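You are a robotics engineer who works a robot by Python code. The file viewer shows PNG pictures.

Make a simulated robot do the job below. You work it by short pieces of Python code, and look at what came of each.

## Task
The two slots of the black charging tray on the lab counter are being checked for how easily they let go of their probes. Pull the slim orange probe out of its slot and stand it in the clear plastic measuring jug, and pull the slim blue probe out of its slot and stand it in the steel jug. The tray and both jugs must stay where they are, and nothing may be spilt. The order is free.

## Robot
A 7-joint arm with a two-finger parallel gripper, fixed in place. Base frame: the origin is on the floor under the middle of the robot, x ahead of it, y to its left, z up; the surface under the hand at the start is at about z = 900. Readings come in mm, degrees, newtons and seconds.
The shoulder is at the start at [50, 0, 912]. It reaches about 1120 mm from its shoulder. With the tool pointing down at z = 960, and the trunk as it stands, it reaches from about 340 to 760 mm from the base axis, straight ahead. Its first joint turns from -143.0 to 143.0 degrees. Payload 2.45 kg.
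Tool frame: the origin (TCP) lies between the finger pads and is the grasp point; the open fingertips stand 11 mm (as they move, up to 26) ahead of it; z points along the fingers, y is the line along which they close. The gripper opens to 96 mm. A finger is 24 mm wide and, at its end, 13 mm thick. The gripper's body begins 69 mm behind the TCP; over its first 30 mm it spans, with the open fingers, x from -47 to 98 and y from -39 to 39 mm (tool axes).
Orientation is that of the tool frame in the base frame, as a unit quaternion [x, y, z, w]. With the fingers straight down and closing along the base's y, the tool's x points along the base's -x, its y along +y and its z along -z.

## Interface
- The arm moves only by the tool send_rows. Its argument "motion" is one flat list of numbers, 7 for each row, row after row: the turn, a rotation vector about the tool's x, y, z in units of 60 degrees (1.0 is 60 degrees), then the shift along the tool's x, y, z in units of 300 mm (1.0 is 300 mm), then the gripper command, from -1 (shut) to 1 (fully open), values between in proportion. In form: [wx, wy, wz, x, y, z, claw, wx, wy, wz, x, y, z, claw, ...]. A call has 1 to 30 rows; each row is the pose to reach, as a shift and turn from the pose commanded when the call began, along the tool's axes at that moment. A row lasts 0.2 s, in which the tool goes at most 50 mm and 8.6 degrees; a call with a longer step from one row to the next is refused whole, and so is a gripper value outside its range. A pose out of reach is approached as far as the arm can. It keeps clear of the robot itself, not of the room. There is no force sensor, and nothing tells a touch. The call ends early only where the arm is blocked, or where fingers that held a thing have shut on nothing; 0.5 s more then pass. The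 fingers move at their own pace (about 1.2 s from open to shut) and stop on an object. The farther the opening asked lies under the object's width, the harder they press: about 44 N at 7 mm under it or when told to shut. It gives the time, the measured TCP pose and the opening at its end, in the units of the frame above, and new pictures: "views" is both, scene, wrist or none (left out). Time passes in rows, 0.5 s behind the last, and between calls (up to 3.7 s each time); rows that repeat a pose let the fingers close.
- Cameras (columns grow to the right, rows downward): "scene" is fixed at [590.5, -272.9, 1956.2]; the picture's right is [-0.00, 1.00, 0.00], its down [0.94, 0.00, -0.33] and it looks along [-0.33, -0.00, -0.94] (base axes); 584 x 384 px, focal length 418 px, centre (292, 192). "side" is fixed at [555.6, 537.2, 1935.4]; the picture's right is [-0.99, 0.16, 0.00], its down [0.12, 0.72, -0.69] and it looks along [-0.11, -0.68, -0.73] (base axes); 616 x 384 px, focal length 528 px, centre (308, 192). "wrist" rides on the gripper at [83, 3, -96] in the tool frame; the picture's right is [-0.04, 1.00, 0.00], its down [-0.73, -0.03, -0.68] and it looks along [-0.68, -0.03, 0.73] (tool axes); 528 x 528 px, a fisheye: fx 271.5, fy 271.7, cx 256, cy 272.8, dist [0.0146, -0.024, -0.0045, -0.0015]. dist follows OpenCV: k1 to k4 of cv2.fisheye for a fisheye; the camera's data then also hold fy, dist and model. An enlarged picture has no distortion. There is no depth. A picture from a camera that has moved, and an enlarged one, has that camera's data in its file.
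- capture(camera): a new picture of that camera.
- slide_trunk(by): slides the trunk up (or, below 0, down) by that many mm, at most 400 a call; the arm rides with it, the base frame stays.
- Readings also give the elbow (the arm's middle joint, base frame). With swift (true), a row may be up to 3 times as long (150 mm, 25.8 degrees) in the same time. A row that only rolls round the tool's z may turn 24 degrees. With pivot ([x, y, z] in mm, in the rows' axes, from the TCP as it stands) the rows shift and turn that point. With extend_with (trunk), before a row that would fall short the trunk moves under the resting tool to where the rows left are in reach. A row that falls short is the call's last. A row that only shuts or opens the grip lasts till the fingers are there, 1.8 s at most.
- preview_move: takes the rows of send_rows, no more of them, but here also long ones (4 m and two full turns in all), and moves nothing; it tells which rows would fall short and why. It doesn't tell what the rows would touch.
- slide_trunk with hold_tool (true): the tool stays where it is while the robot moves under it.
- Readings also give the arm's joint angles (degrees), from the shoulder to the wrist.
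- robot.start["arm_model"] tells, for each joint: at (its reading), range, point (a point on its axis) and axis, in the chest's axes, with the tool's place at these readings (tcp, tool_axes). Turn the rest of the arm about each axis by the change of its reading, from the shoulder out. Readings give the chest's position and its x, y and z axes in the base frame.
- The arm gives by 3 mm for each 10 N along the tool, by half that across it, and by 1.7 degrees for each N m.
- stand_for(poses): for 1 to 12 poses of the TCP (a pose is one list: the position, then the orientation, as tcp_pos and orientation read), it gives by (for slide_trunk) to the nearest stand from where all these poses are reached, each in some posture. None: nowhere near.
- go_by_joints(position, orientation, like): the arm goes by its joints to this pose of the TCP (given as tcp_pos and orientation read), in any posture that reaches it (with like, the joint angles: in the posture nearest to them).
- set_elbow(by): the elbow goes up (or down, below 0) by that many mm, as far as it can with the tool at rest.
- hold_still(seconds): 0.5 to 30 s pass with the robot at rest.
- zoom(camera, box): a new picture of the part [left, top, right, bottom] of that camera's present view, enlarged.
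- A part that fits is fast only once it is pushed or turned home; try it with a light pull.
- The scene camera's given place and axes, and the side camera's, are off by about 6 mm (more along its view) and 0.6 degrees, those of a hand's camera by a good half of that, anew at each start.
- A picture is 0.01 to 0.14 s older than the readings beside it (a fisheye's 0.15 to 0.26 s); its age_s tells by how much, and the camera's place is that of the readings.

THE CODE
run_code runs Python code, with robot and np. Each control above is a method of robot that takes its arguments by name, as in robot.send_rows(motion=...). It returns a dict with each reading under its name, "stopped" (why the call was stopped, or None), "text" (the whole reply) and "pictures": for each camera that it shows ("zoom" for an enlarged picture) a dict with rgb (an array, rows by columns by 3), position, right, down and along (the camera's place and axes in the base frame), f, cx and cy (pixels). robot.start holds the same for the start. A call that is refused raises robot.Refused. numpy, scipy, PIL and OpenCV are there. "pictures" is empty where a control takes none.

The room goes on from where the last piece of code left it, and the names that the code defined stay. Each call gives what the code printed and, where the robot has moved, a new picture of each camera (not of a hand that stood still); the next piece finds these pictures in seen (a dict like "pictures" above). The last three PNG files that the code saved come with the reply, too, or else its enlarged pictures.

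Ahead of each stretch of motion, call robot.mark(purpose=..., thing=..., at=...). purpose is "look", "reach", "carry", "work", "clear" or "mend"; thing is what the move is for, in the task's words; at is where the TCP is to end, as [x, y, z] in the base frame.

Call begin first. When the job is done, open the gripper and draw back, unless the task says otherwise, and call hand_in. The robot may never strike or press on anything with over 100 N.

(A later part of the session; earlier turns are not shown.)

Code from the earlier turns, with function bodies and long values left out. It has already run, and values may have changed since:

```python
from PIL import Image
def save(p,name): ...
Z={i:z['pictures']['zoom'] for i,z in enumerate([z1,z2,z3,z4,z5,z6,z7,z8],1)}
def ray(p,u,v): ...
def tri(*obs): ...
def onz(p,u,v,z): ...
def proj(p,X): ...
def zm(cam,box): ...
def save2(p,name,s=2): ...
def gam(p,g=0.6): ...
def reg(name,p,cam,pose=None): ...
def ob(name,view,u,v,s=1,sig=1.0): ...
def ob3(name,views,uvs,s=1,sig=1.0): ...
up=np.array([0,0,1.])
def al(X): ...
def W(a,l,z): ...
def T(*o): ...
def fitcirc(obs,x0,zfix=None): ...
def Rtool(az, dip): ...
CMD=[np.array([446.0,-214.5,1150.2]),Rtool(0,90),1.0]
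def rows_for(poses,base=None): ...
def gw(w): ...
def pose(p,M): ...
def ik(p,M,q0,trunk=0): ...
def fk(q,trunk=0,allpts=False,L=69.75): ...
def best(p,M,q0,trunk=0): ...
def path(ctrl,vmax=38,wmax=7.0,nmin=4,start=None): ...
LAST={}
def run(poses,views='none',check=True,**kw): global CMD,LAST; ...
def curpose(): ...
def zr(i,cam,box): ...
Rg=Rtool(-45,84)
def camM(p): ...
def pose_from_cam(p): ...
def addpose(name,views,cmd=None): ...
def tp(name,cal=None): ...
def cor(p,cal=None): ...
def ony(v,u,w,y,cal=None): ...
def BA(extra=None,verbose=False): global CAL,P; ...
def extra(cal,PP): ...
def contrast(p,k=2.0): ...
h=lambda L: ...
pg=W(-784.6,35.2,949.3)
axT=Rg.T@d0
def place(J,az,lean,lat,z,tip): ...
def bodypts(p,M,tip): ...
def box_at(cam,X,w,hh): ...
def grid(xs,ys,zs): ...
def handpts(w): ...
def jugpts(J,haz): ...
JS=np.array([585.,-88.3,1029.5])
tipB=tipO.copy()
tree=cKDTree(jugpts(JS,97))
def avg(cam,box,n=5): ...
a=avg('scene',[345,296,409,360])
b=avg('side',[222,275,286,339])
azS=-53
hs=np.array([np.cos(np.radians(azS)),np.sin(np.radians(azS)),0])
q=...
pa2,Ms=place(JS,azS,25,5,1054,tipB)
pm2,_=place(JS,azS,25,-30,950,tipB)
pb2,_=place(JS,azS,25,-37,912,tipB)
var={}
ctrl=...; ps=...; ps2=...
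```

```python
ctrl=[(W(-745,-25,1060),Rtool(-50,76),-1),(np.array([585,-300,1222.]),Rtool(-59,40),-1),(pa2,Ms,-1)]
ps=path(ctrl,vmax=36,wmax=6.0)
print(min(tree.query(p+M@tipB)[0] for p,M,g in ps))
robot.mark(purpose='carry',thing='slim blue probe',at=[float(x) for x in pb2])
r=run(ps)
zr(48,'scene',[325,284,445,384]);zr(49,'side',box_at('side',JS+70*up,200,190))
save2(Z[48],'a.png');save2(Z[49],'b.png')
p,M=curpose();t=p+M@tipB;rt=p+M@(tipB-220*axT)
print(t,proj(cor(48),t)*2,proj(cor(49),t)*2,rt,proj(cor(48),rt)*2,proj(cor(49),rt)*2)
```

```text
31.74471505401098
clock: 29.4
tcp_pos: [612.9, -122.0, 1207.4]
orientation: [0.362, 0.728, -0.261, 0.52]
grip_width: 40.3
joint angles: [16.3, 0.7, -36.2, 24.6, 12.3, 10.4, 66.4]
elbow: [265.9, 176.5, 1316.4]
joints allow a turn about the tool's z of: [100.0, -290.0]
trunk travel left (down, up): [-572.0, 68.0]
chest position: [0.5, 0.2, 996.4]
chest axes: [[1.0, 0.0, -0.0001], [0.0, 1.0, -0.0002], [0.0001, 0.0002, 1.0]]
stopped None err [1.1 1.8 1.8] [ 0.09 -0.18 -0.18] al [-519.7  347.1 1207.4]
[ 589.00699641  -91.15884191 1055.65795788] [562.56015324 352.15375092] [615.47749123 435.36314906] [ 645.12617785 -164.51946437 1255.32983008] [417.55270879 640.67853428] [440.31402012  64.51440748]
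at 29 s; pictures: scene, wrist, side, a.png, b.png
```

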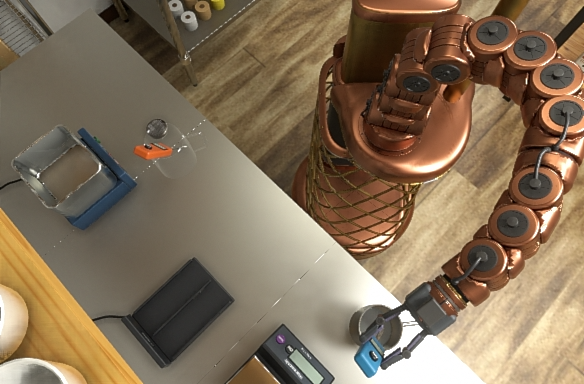

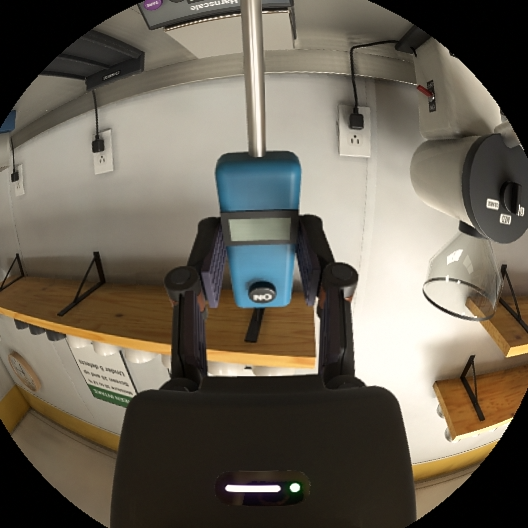

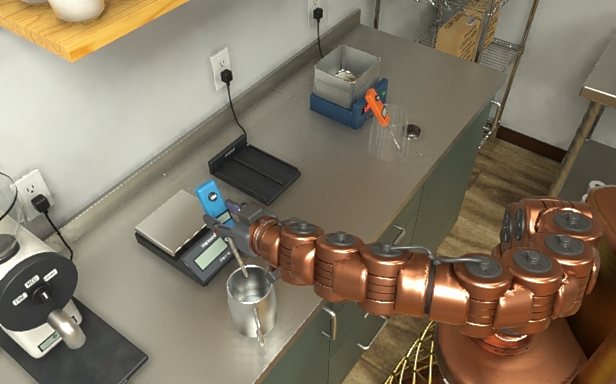

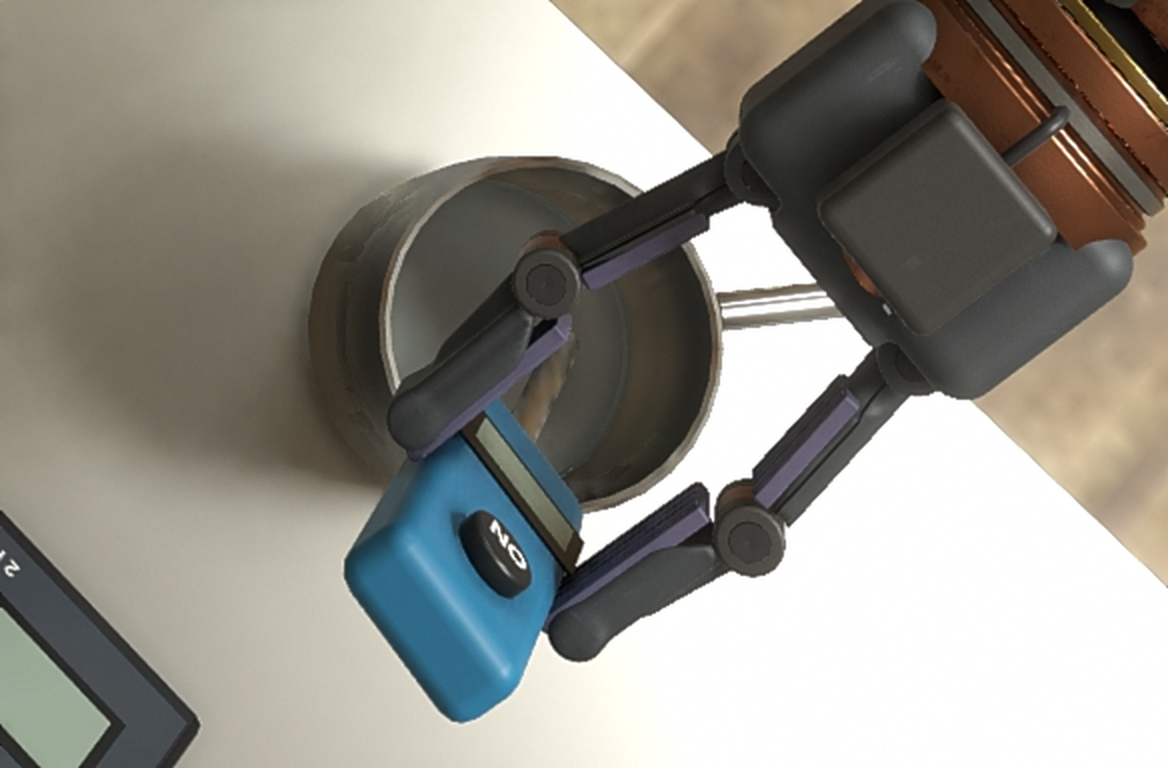

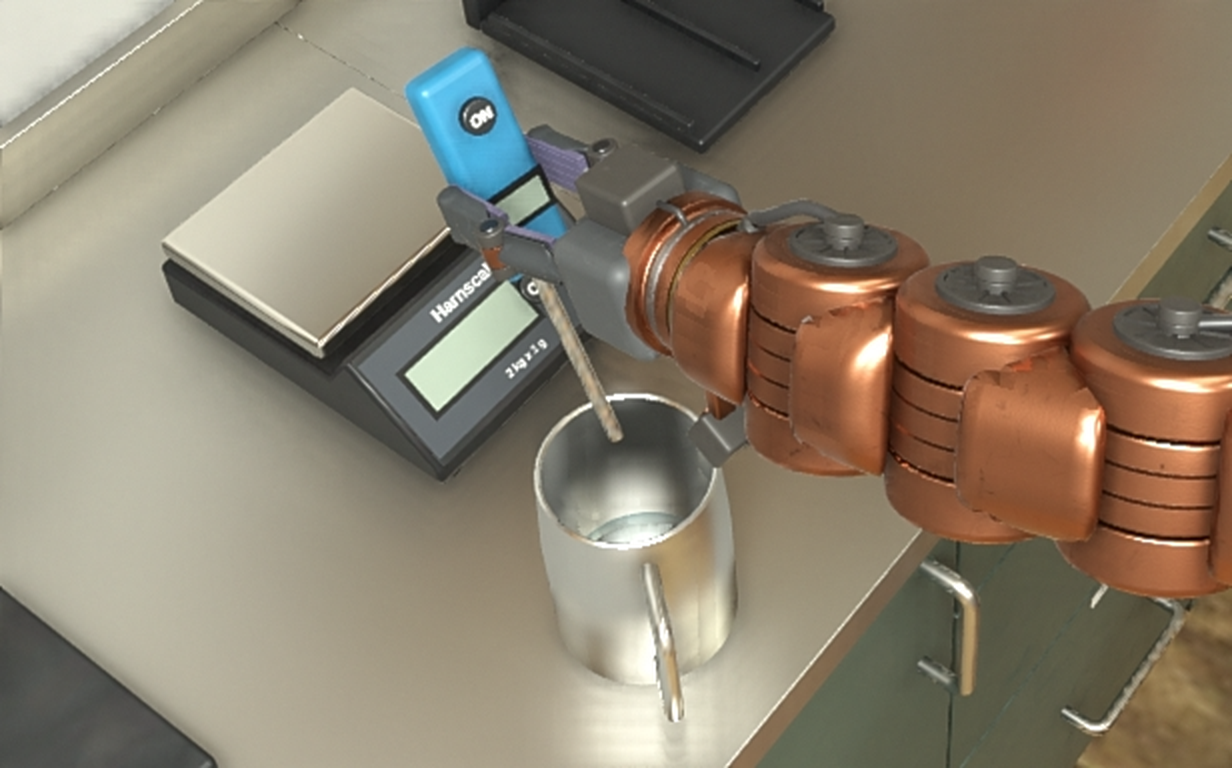

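```python
onT=Rg.T@(W(-825.7,35.2,938.6)-pg);X,_,e=T((48,507/2,546/2),(49,481/2,118/2));off=p+M@onT-X;print('kin minus seen',off.round(1),e,'cmd minus seen',(CMD[0]+CMD[1]@onT-X).round(1))
if np.linalg.norm(off)<5:
    JS2=np.array([584.8,-88.6,1029])+off*0.5
    pb2,Ms2=place(JS2,azS,27,-38,910.5,tipB);pm2,Mm=place(JS2,azS,26,-31,950,tipB)
    ps=path([(pm2,Mm,-1),(pb2,Ms2,-1)],vmax=20)
    for p_,M_,g in ps[-6:]:
        B=bodypts(p_,M_,tipB);B=B[B[:,2]<1032];print((p_+M_@tipB).round(),np.hypot(*(B[:,:2]-JS2[:2]).T).max().round(1) if len(B) else None)
    robot.mark(purpose='carry',thing='slim blue probe',at=[float(x) for x in pb2])
    r=run(ps)
    zr(50,'scene',[335,290,435,370]);zr(51,'side',[195,225,315,350])
    save2(Z[50],'a.png');save2(Z[51],'b.png')
```

```text
kin minus seen [ 0.4 -0.9  0.1] [0.7, 0.7] cmd minus seen [-0.7 -2.8 -1.8]
[572. -72. 973.] None
[569. -68. 956.] None
[566. -64. 939.] None
[564. -61. 923.] 37.4
[563. -59. 914.] 39.9
[562. -59. 910.] 41.0
clock: 32.0
tcp_pos: [588.5, -93.6, 1061.3]
orientation: [0.369, 0.737, -0.254, 0.506]
grip_width: 40.3
joint angles: [-4.3, 6.3, -34.7, 30.6, -17.0, 7.4, 109.7]
elbow: [274.8, 206.1, 1255.8]
joints allow a turn about the tool's z of: [70.0, -320.0]
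trunk travel left (down, up): [-572.0, 68.0]
chest position: [0.5, 0.2, 996.9]
chest axes: [[1.0, 0.0, -0.0001], [0.0, 1.0, -0.0001], [0.0001, 0.0001, 1.0]]
stopped None err [-0.6  0.8  0.6] [0.23 0.03 0.03] al [-482.3  349.9 1061.3]
at 32 s; pictures: scene, wrist, side, a.png, b.png
```

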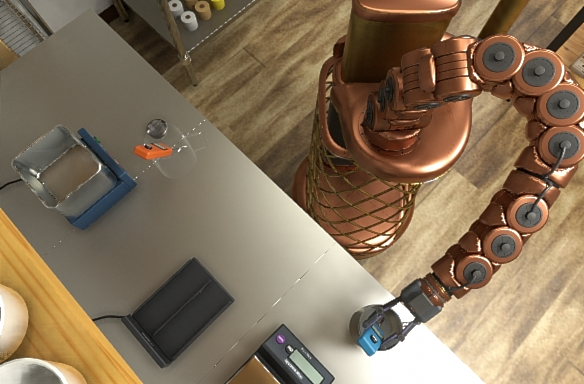

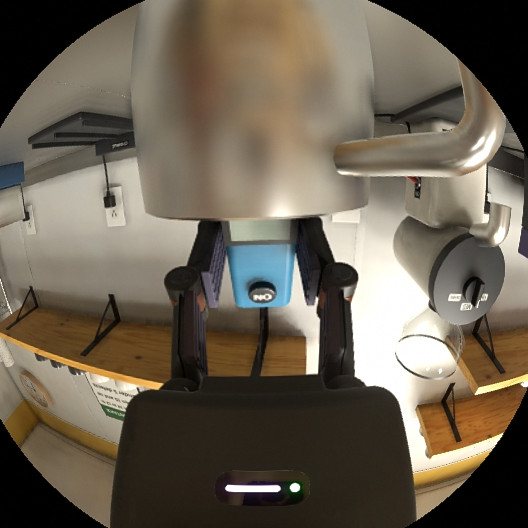

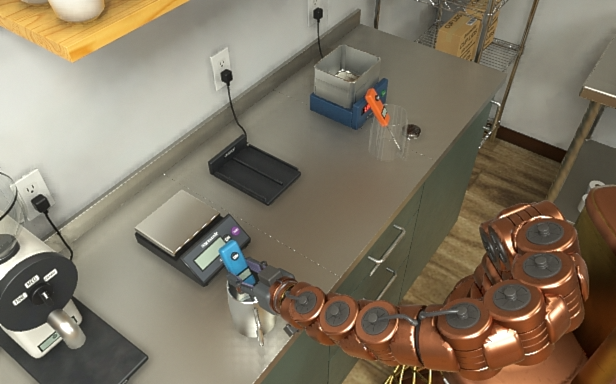

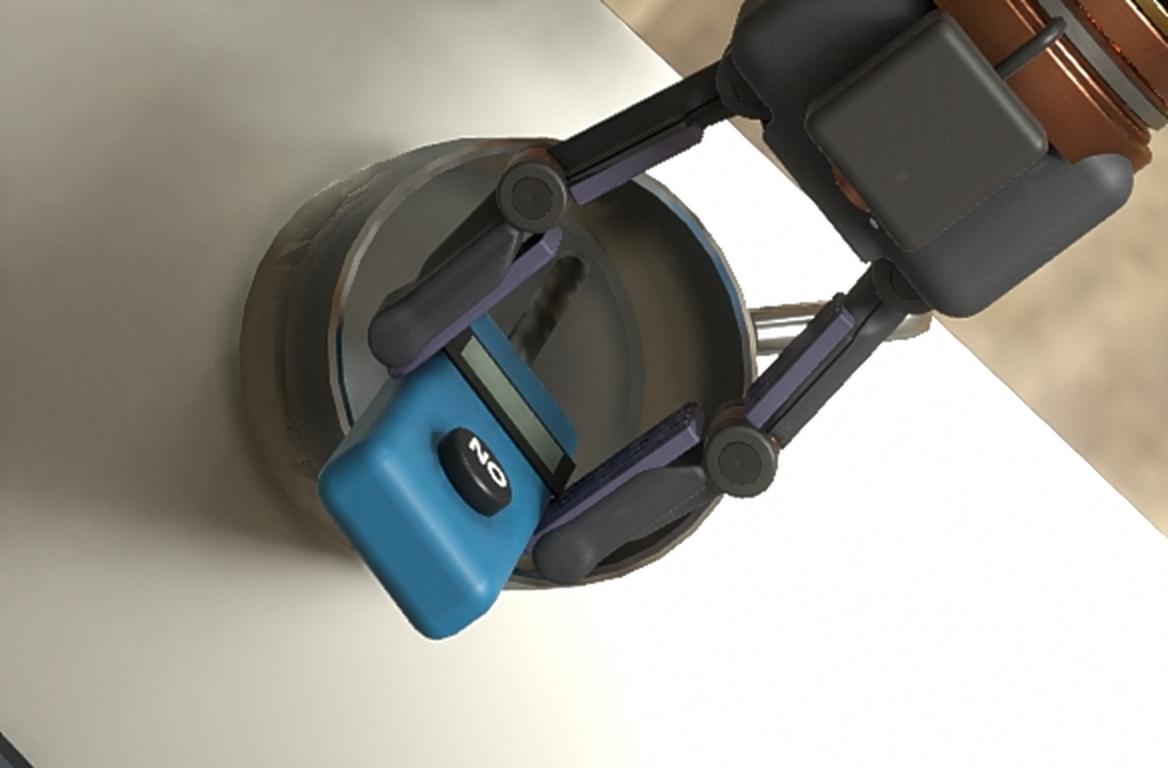

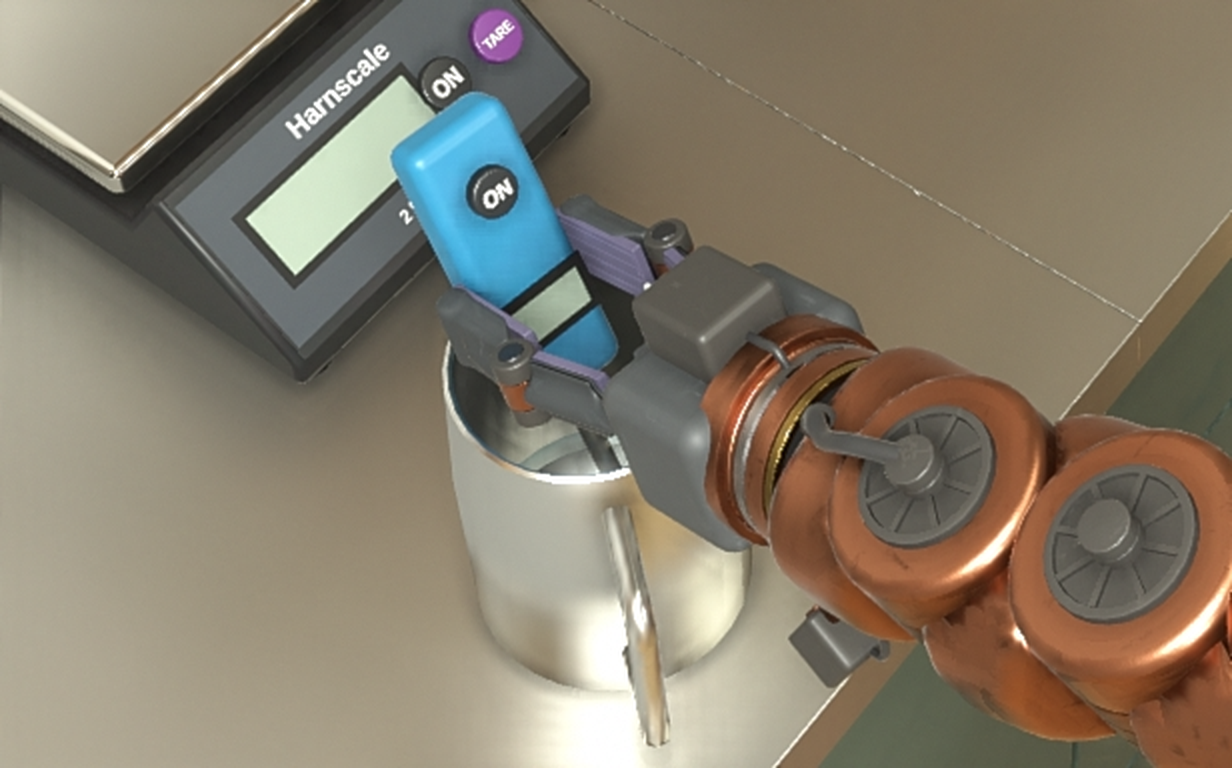

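```python
pc2=pb2-3*up
robot.mark(purpose='carry',thing='slim blue probe',at=[float(x) for x in pc2])
r=run([((pb2+pc2)/2,Ms2,-1),(pc2,Ms2,-1)],check=False)
robot.mark(purpose='clear',thing='slim blue probe',at=[float(x) for x in pc2])
r=run([(pc2,Ms2,gw(62))],check=False)
zr(52,'scene',[335,290,435,370]);zr(53,'side',[195,225,315,350])
save(Z[52],'a.png');save(Z[53],'b.png')
```

```text
clock: 32.7
tcp_pos: [588.7, -93.3, 1056.8]
orientation: [0.369, 0.737, -0.254, 0.506]
grip_width: 40.3
joint angles: [-4.8, 6.5, -34.0, 30.7, -21.2, 7.4, 113.5]
elbow: [278.7, 205.4, 1254.9]
joints allow a turn about the tool's z of: [60.0, -320.0]
trunk travel left (down, up): [-572.0, 68.0]
chest position: [0.5, 0.3, 996.3]
chest axes: [[1.0, 0.0, -0.0001], [0.0, 1.0, -0.0002], [0.0001, 0.0002, 1.0]]
stopped None err [-0.4  1.1 -0.9] [0.23 0.03 0.03] al [-482.2  350.3 1056.8]
clock: 33.5
tcp_pos: [588.7, -93.1, 1056.9]
orientation: [0.369, 0.737, -0.254, 0.507]
grip_width: 61.9
joint angles: [-4.8, 6.5, -34.0, 30.7, -21.2, 7.5, 113.4]
elbow: [278.7, 205.4, 1254.9]
joints allow a turn about the tool's z of: [60.0, -320.0]
trunk travel left (down, up): [-572.0, 68.0]
chest position: [0.4, 0.2, 996.3]
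chest axes: [[1.0, 0.0, 0.0], [0.0, 1.0, -0.0001], [0.0, 0.0001, 1.0]]
stopped None err [-0.4  1.3 -0.8] [ 0.19 -0.06  0.06] al [-482.1  350.4 1056.9]
at 34 s; pictures: scene, wrist, side, a.png, b.png
```

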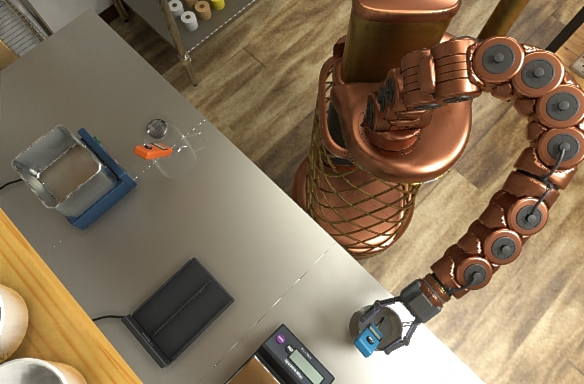

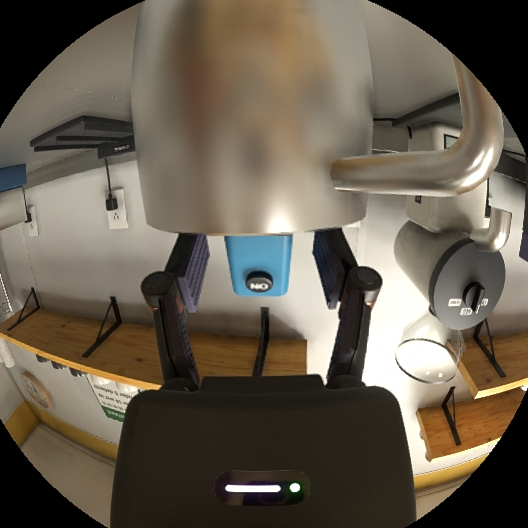

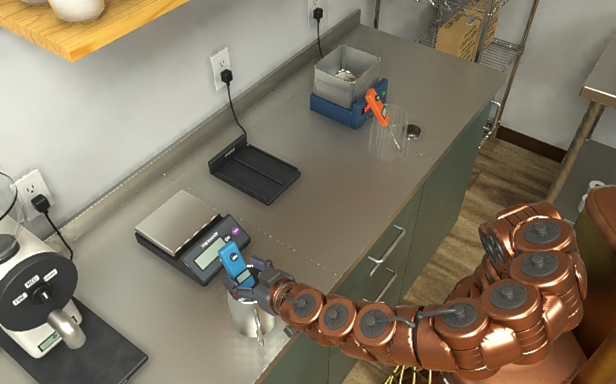

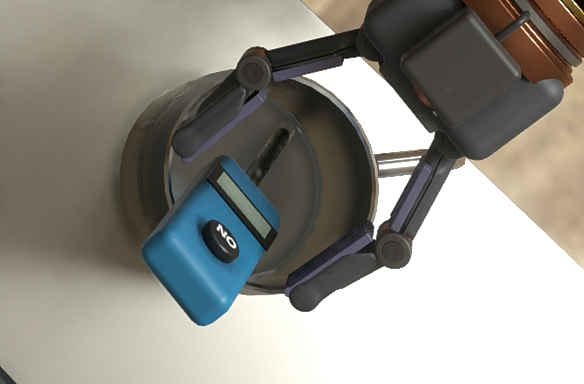

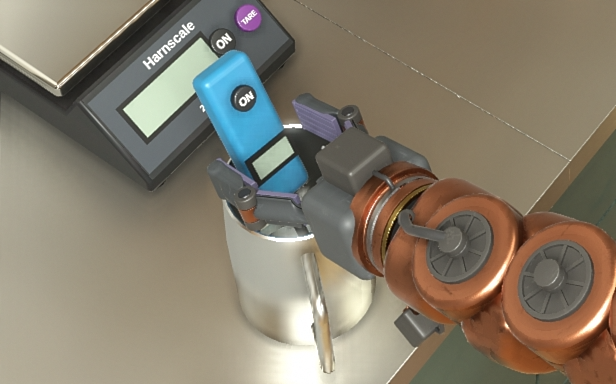

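```python
e=pc2-60*hs+120*up
robot.mark(purpose='clear',thing='slim blue probe',at=[float(x) for x in e])
r=run(path([(e,Ms2,1.0)],vmax=30))
zr(54,'scene',[335,290,435,365]);zr(55,'side',[195,225,315,350]);zr(56,'scene',[132,112,212,186]);zr(57,'side',[340,70,460,170]);zr(58,'scene',[115,245,245,375]);zr(59,'side',[200,125,310,215])
def pair(a,b,name):
    im=Image.new('RGB',(a['rgb'].shape[1]+b['rgb'].shape[1],384));im.paste(Image.fromarray(a['rgb']),(0,0));im.paste(Image.fromarray(b['rgb']),(a['rgb'].shape[1],0));im.save(name)
pair(Z[54],Z[55],'a.png');pair(contrast(Z[56],2),Z[57],'b.png');pair(Z[58],Z[59],'c.png')
```

```text
clock: 35.5
tcp_pos: [552.1, -45.3, 1176.8]
orientation: [0.369, 0.736, -0.253, 0.507]
grip_width: 95.3
joint angles: [-13.8, 2.2, -23.6, 29.4, -32.5, 13.8, 104.0]
elbow: [205.6, 193.3, 1364.2]
joints allow a turn about the tool's z of: [90.0, -290.0]
trunk travel left (down, up): [-572.0, 68.0]
chest position: [0.4, 0.3, 996.8]
chest axes: [[1.0, 0.0, 0.0], [0.0, 1.0, -0.0002], [0.0, 0.0002, 1.0]]
stopped None err [-0.9  1.2 -0.9] [ 0.14 -0.07  0.16] al [-422.4  358.4 1176.8]
at 36 s; pictures: scene, wrist, side, a.png, b.png, c.png
```

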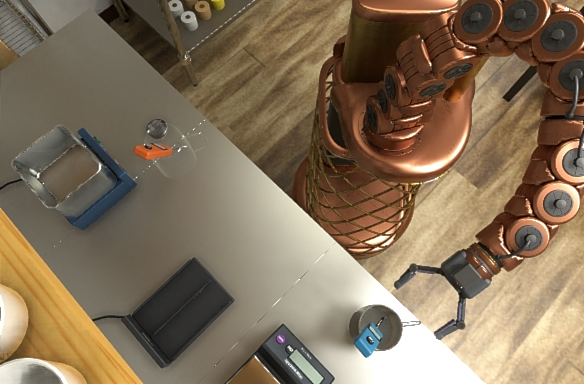

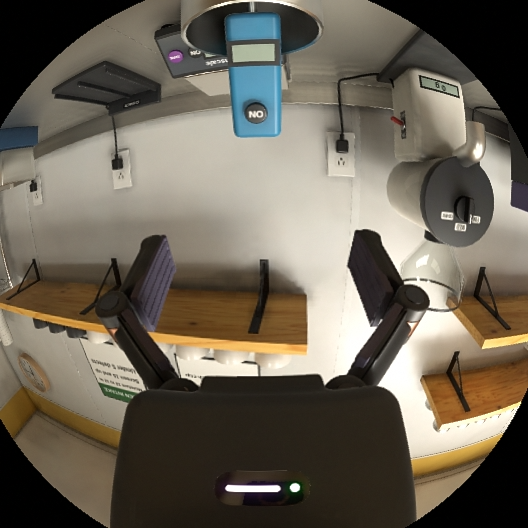

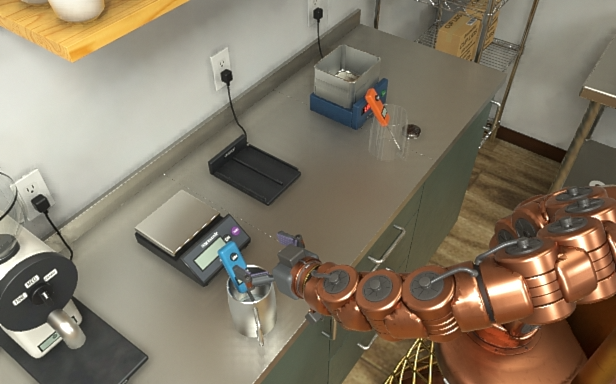

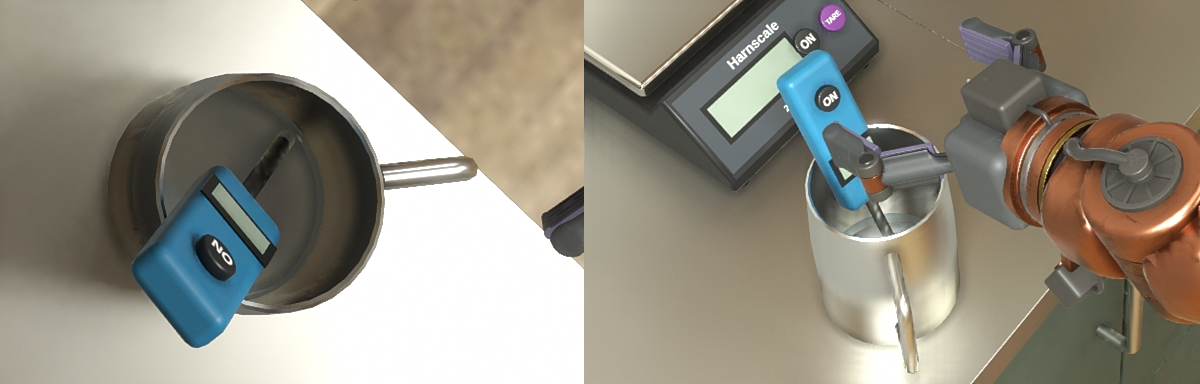

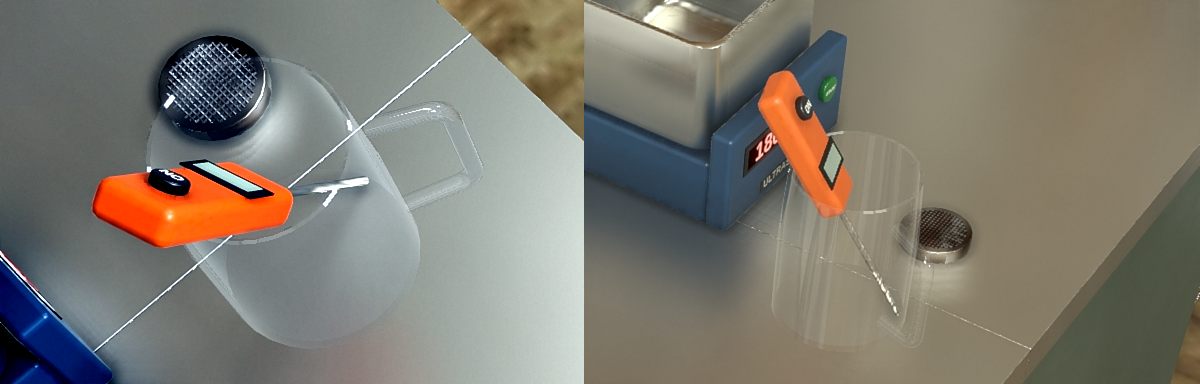

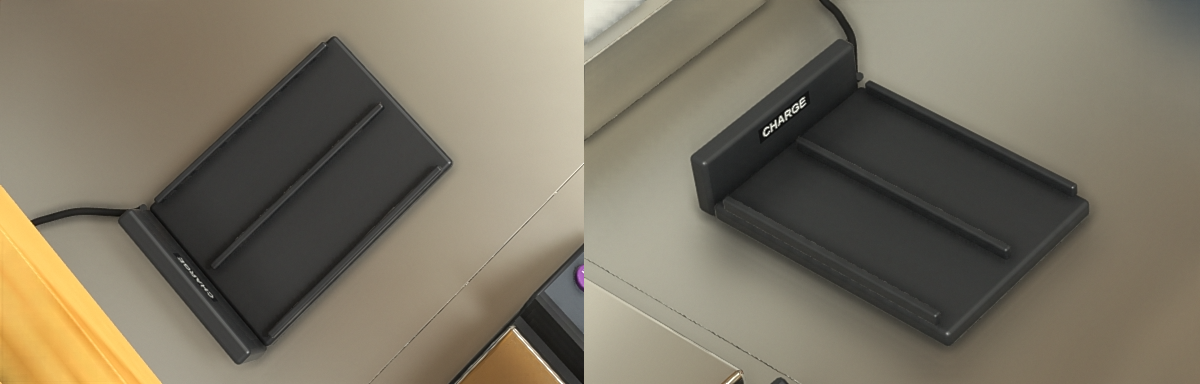

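Request:
hand_in()

```text
Handed in.
```

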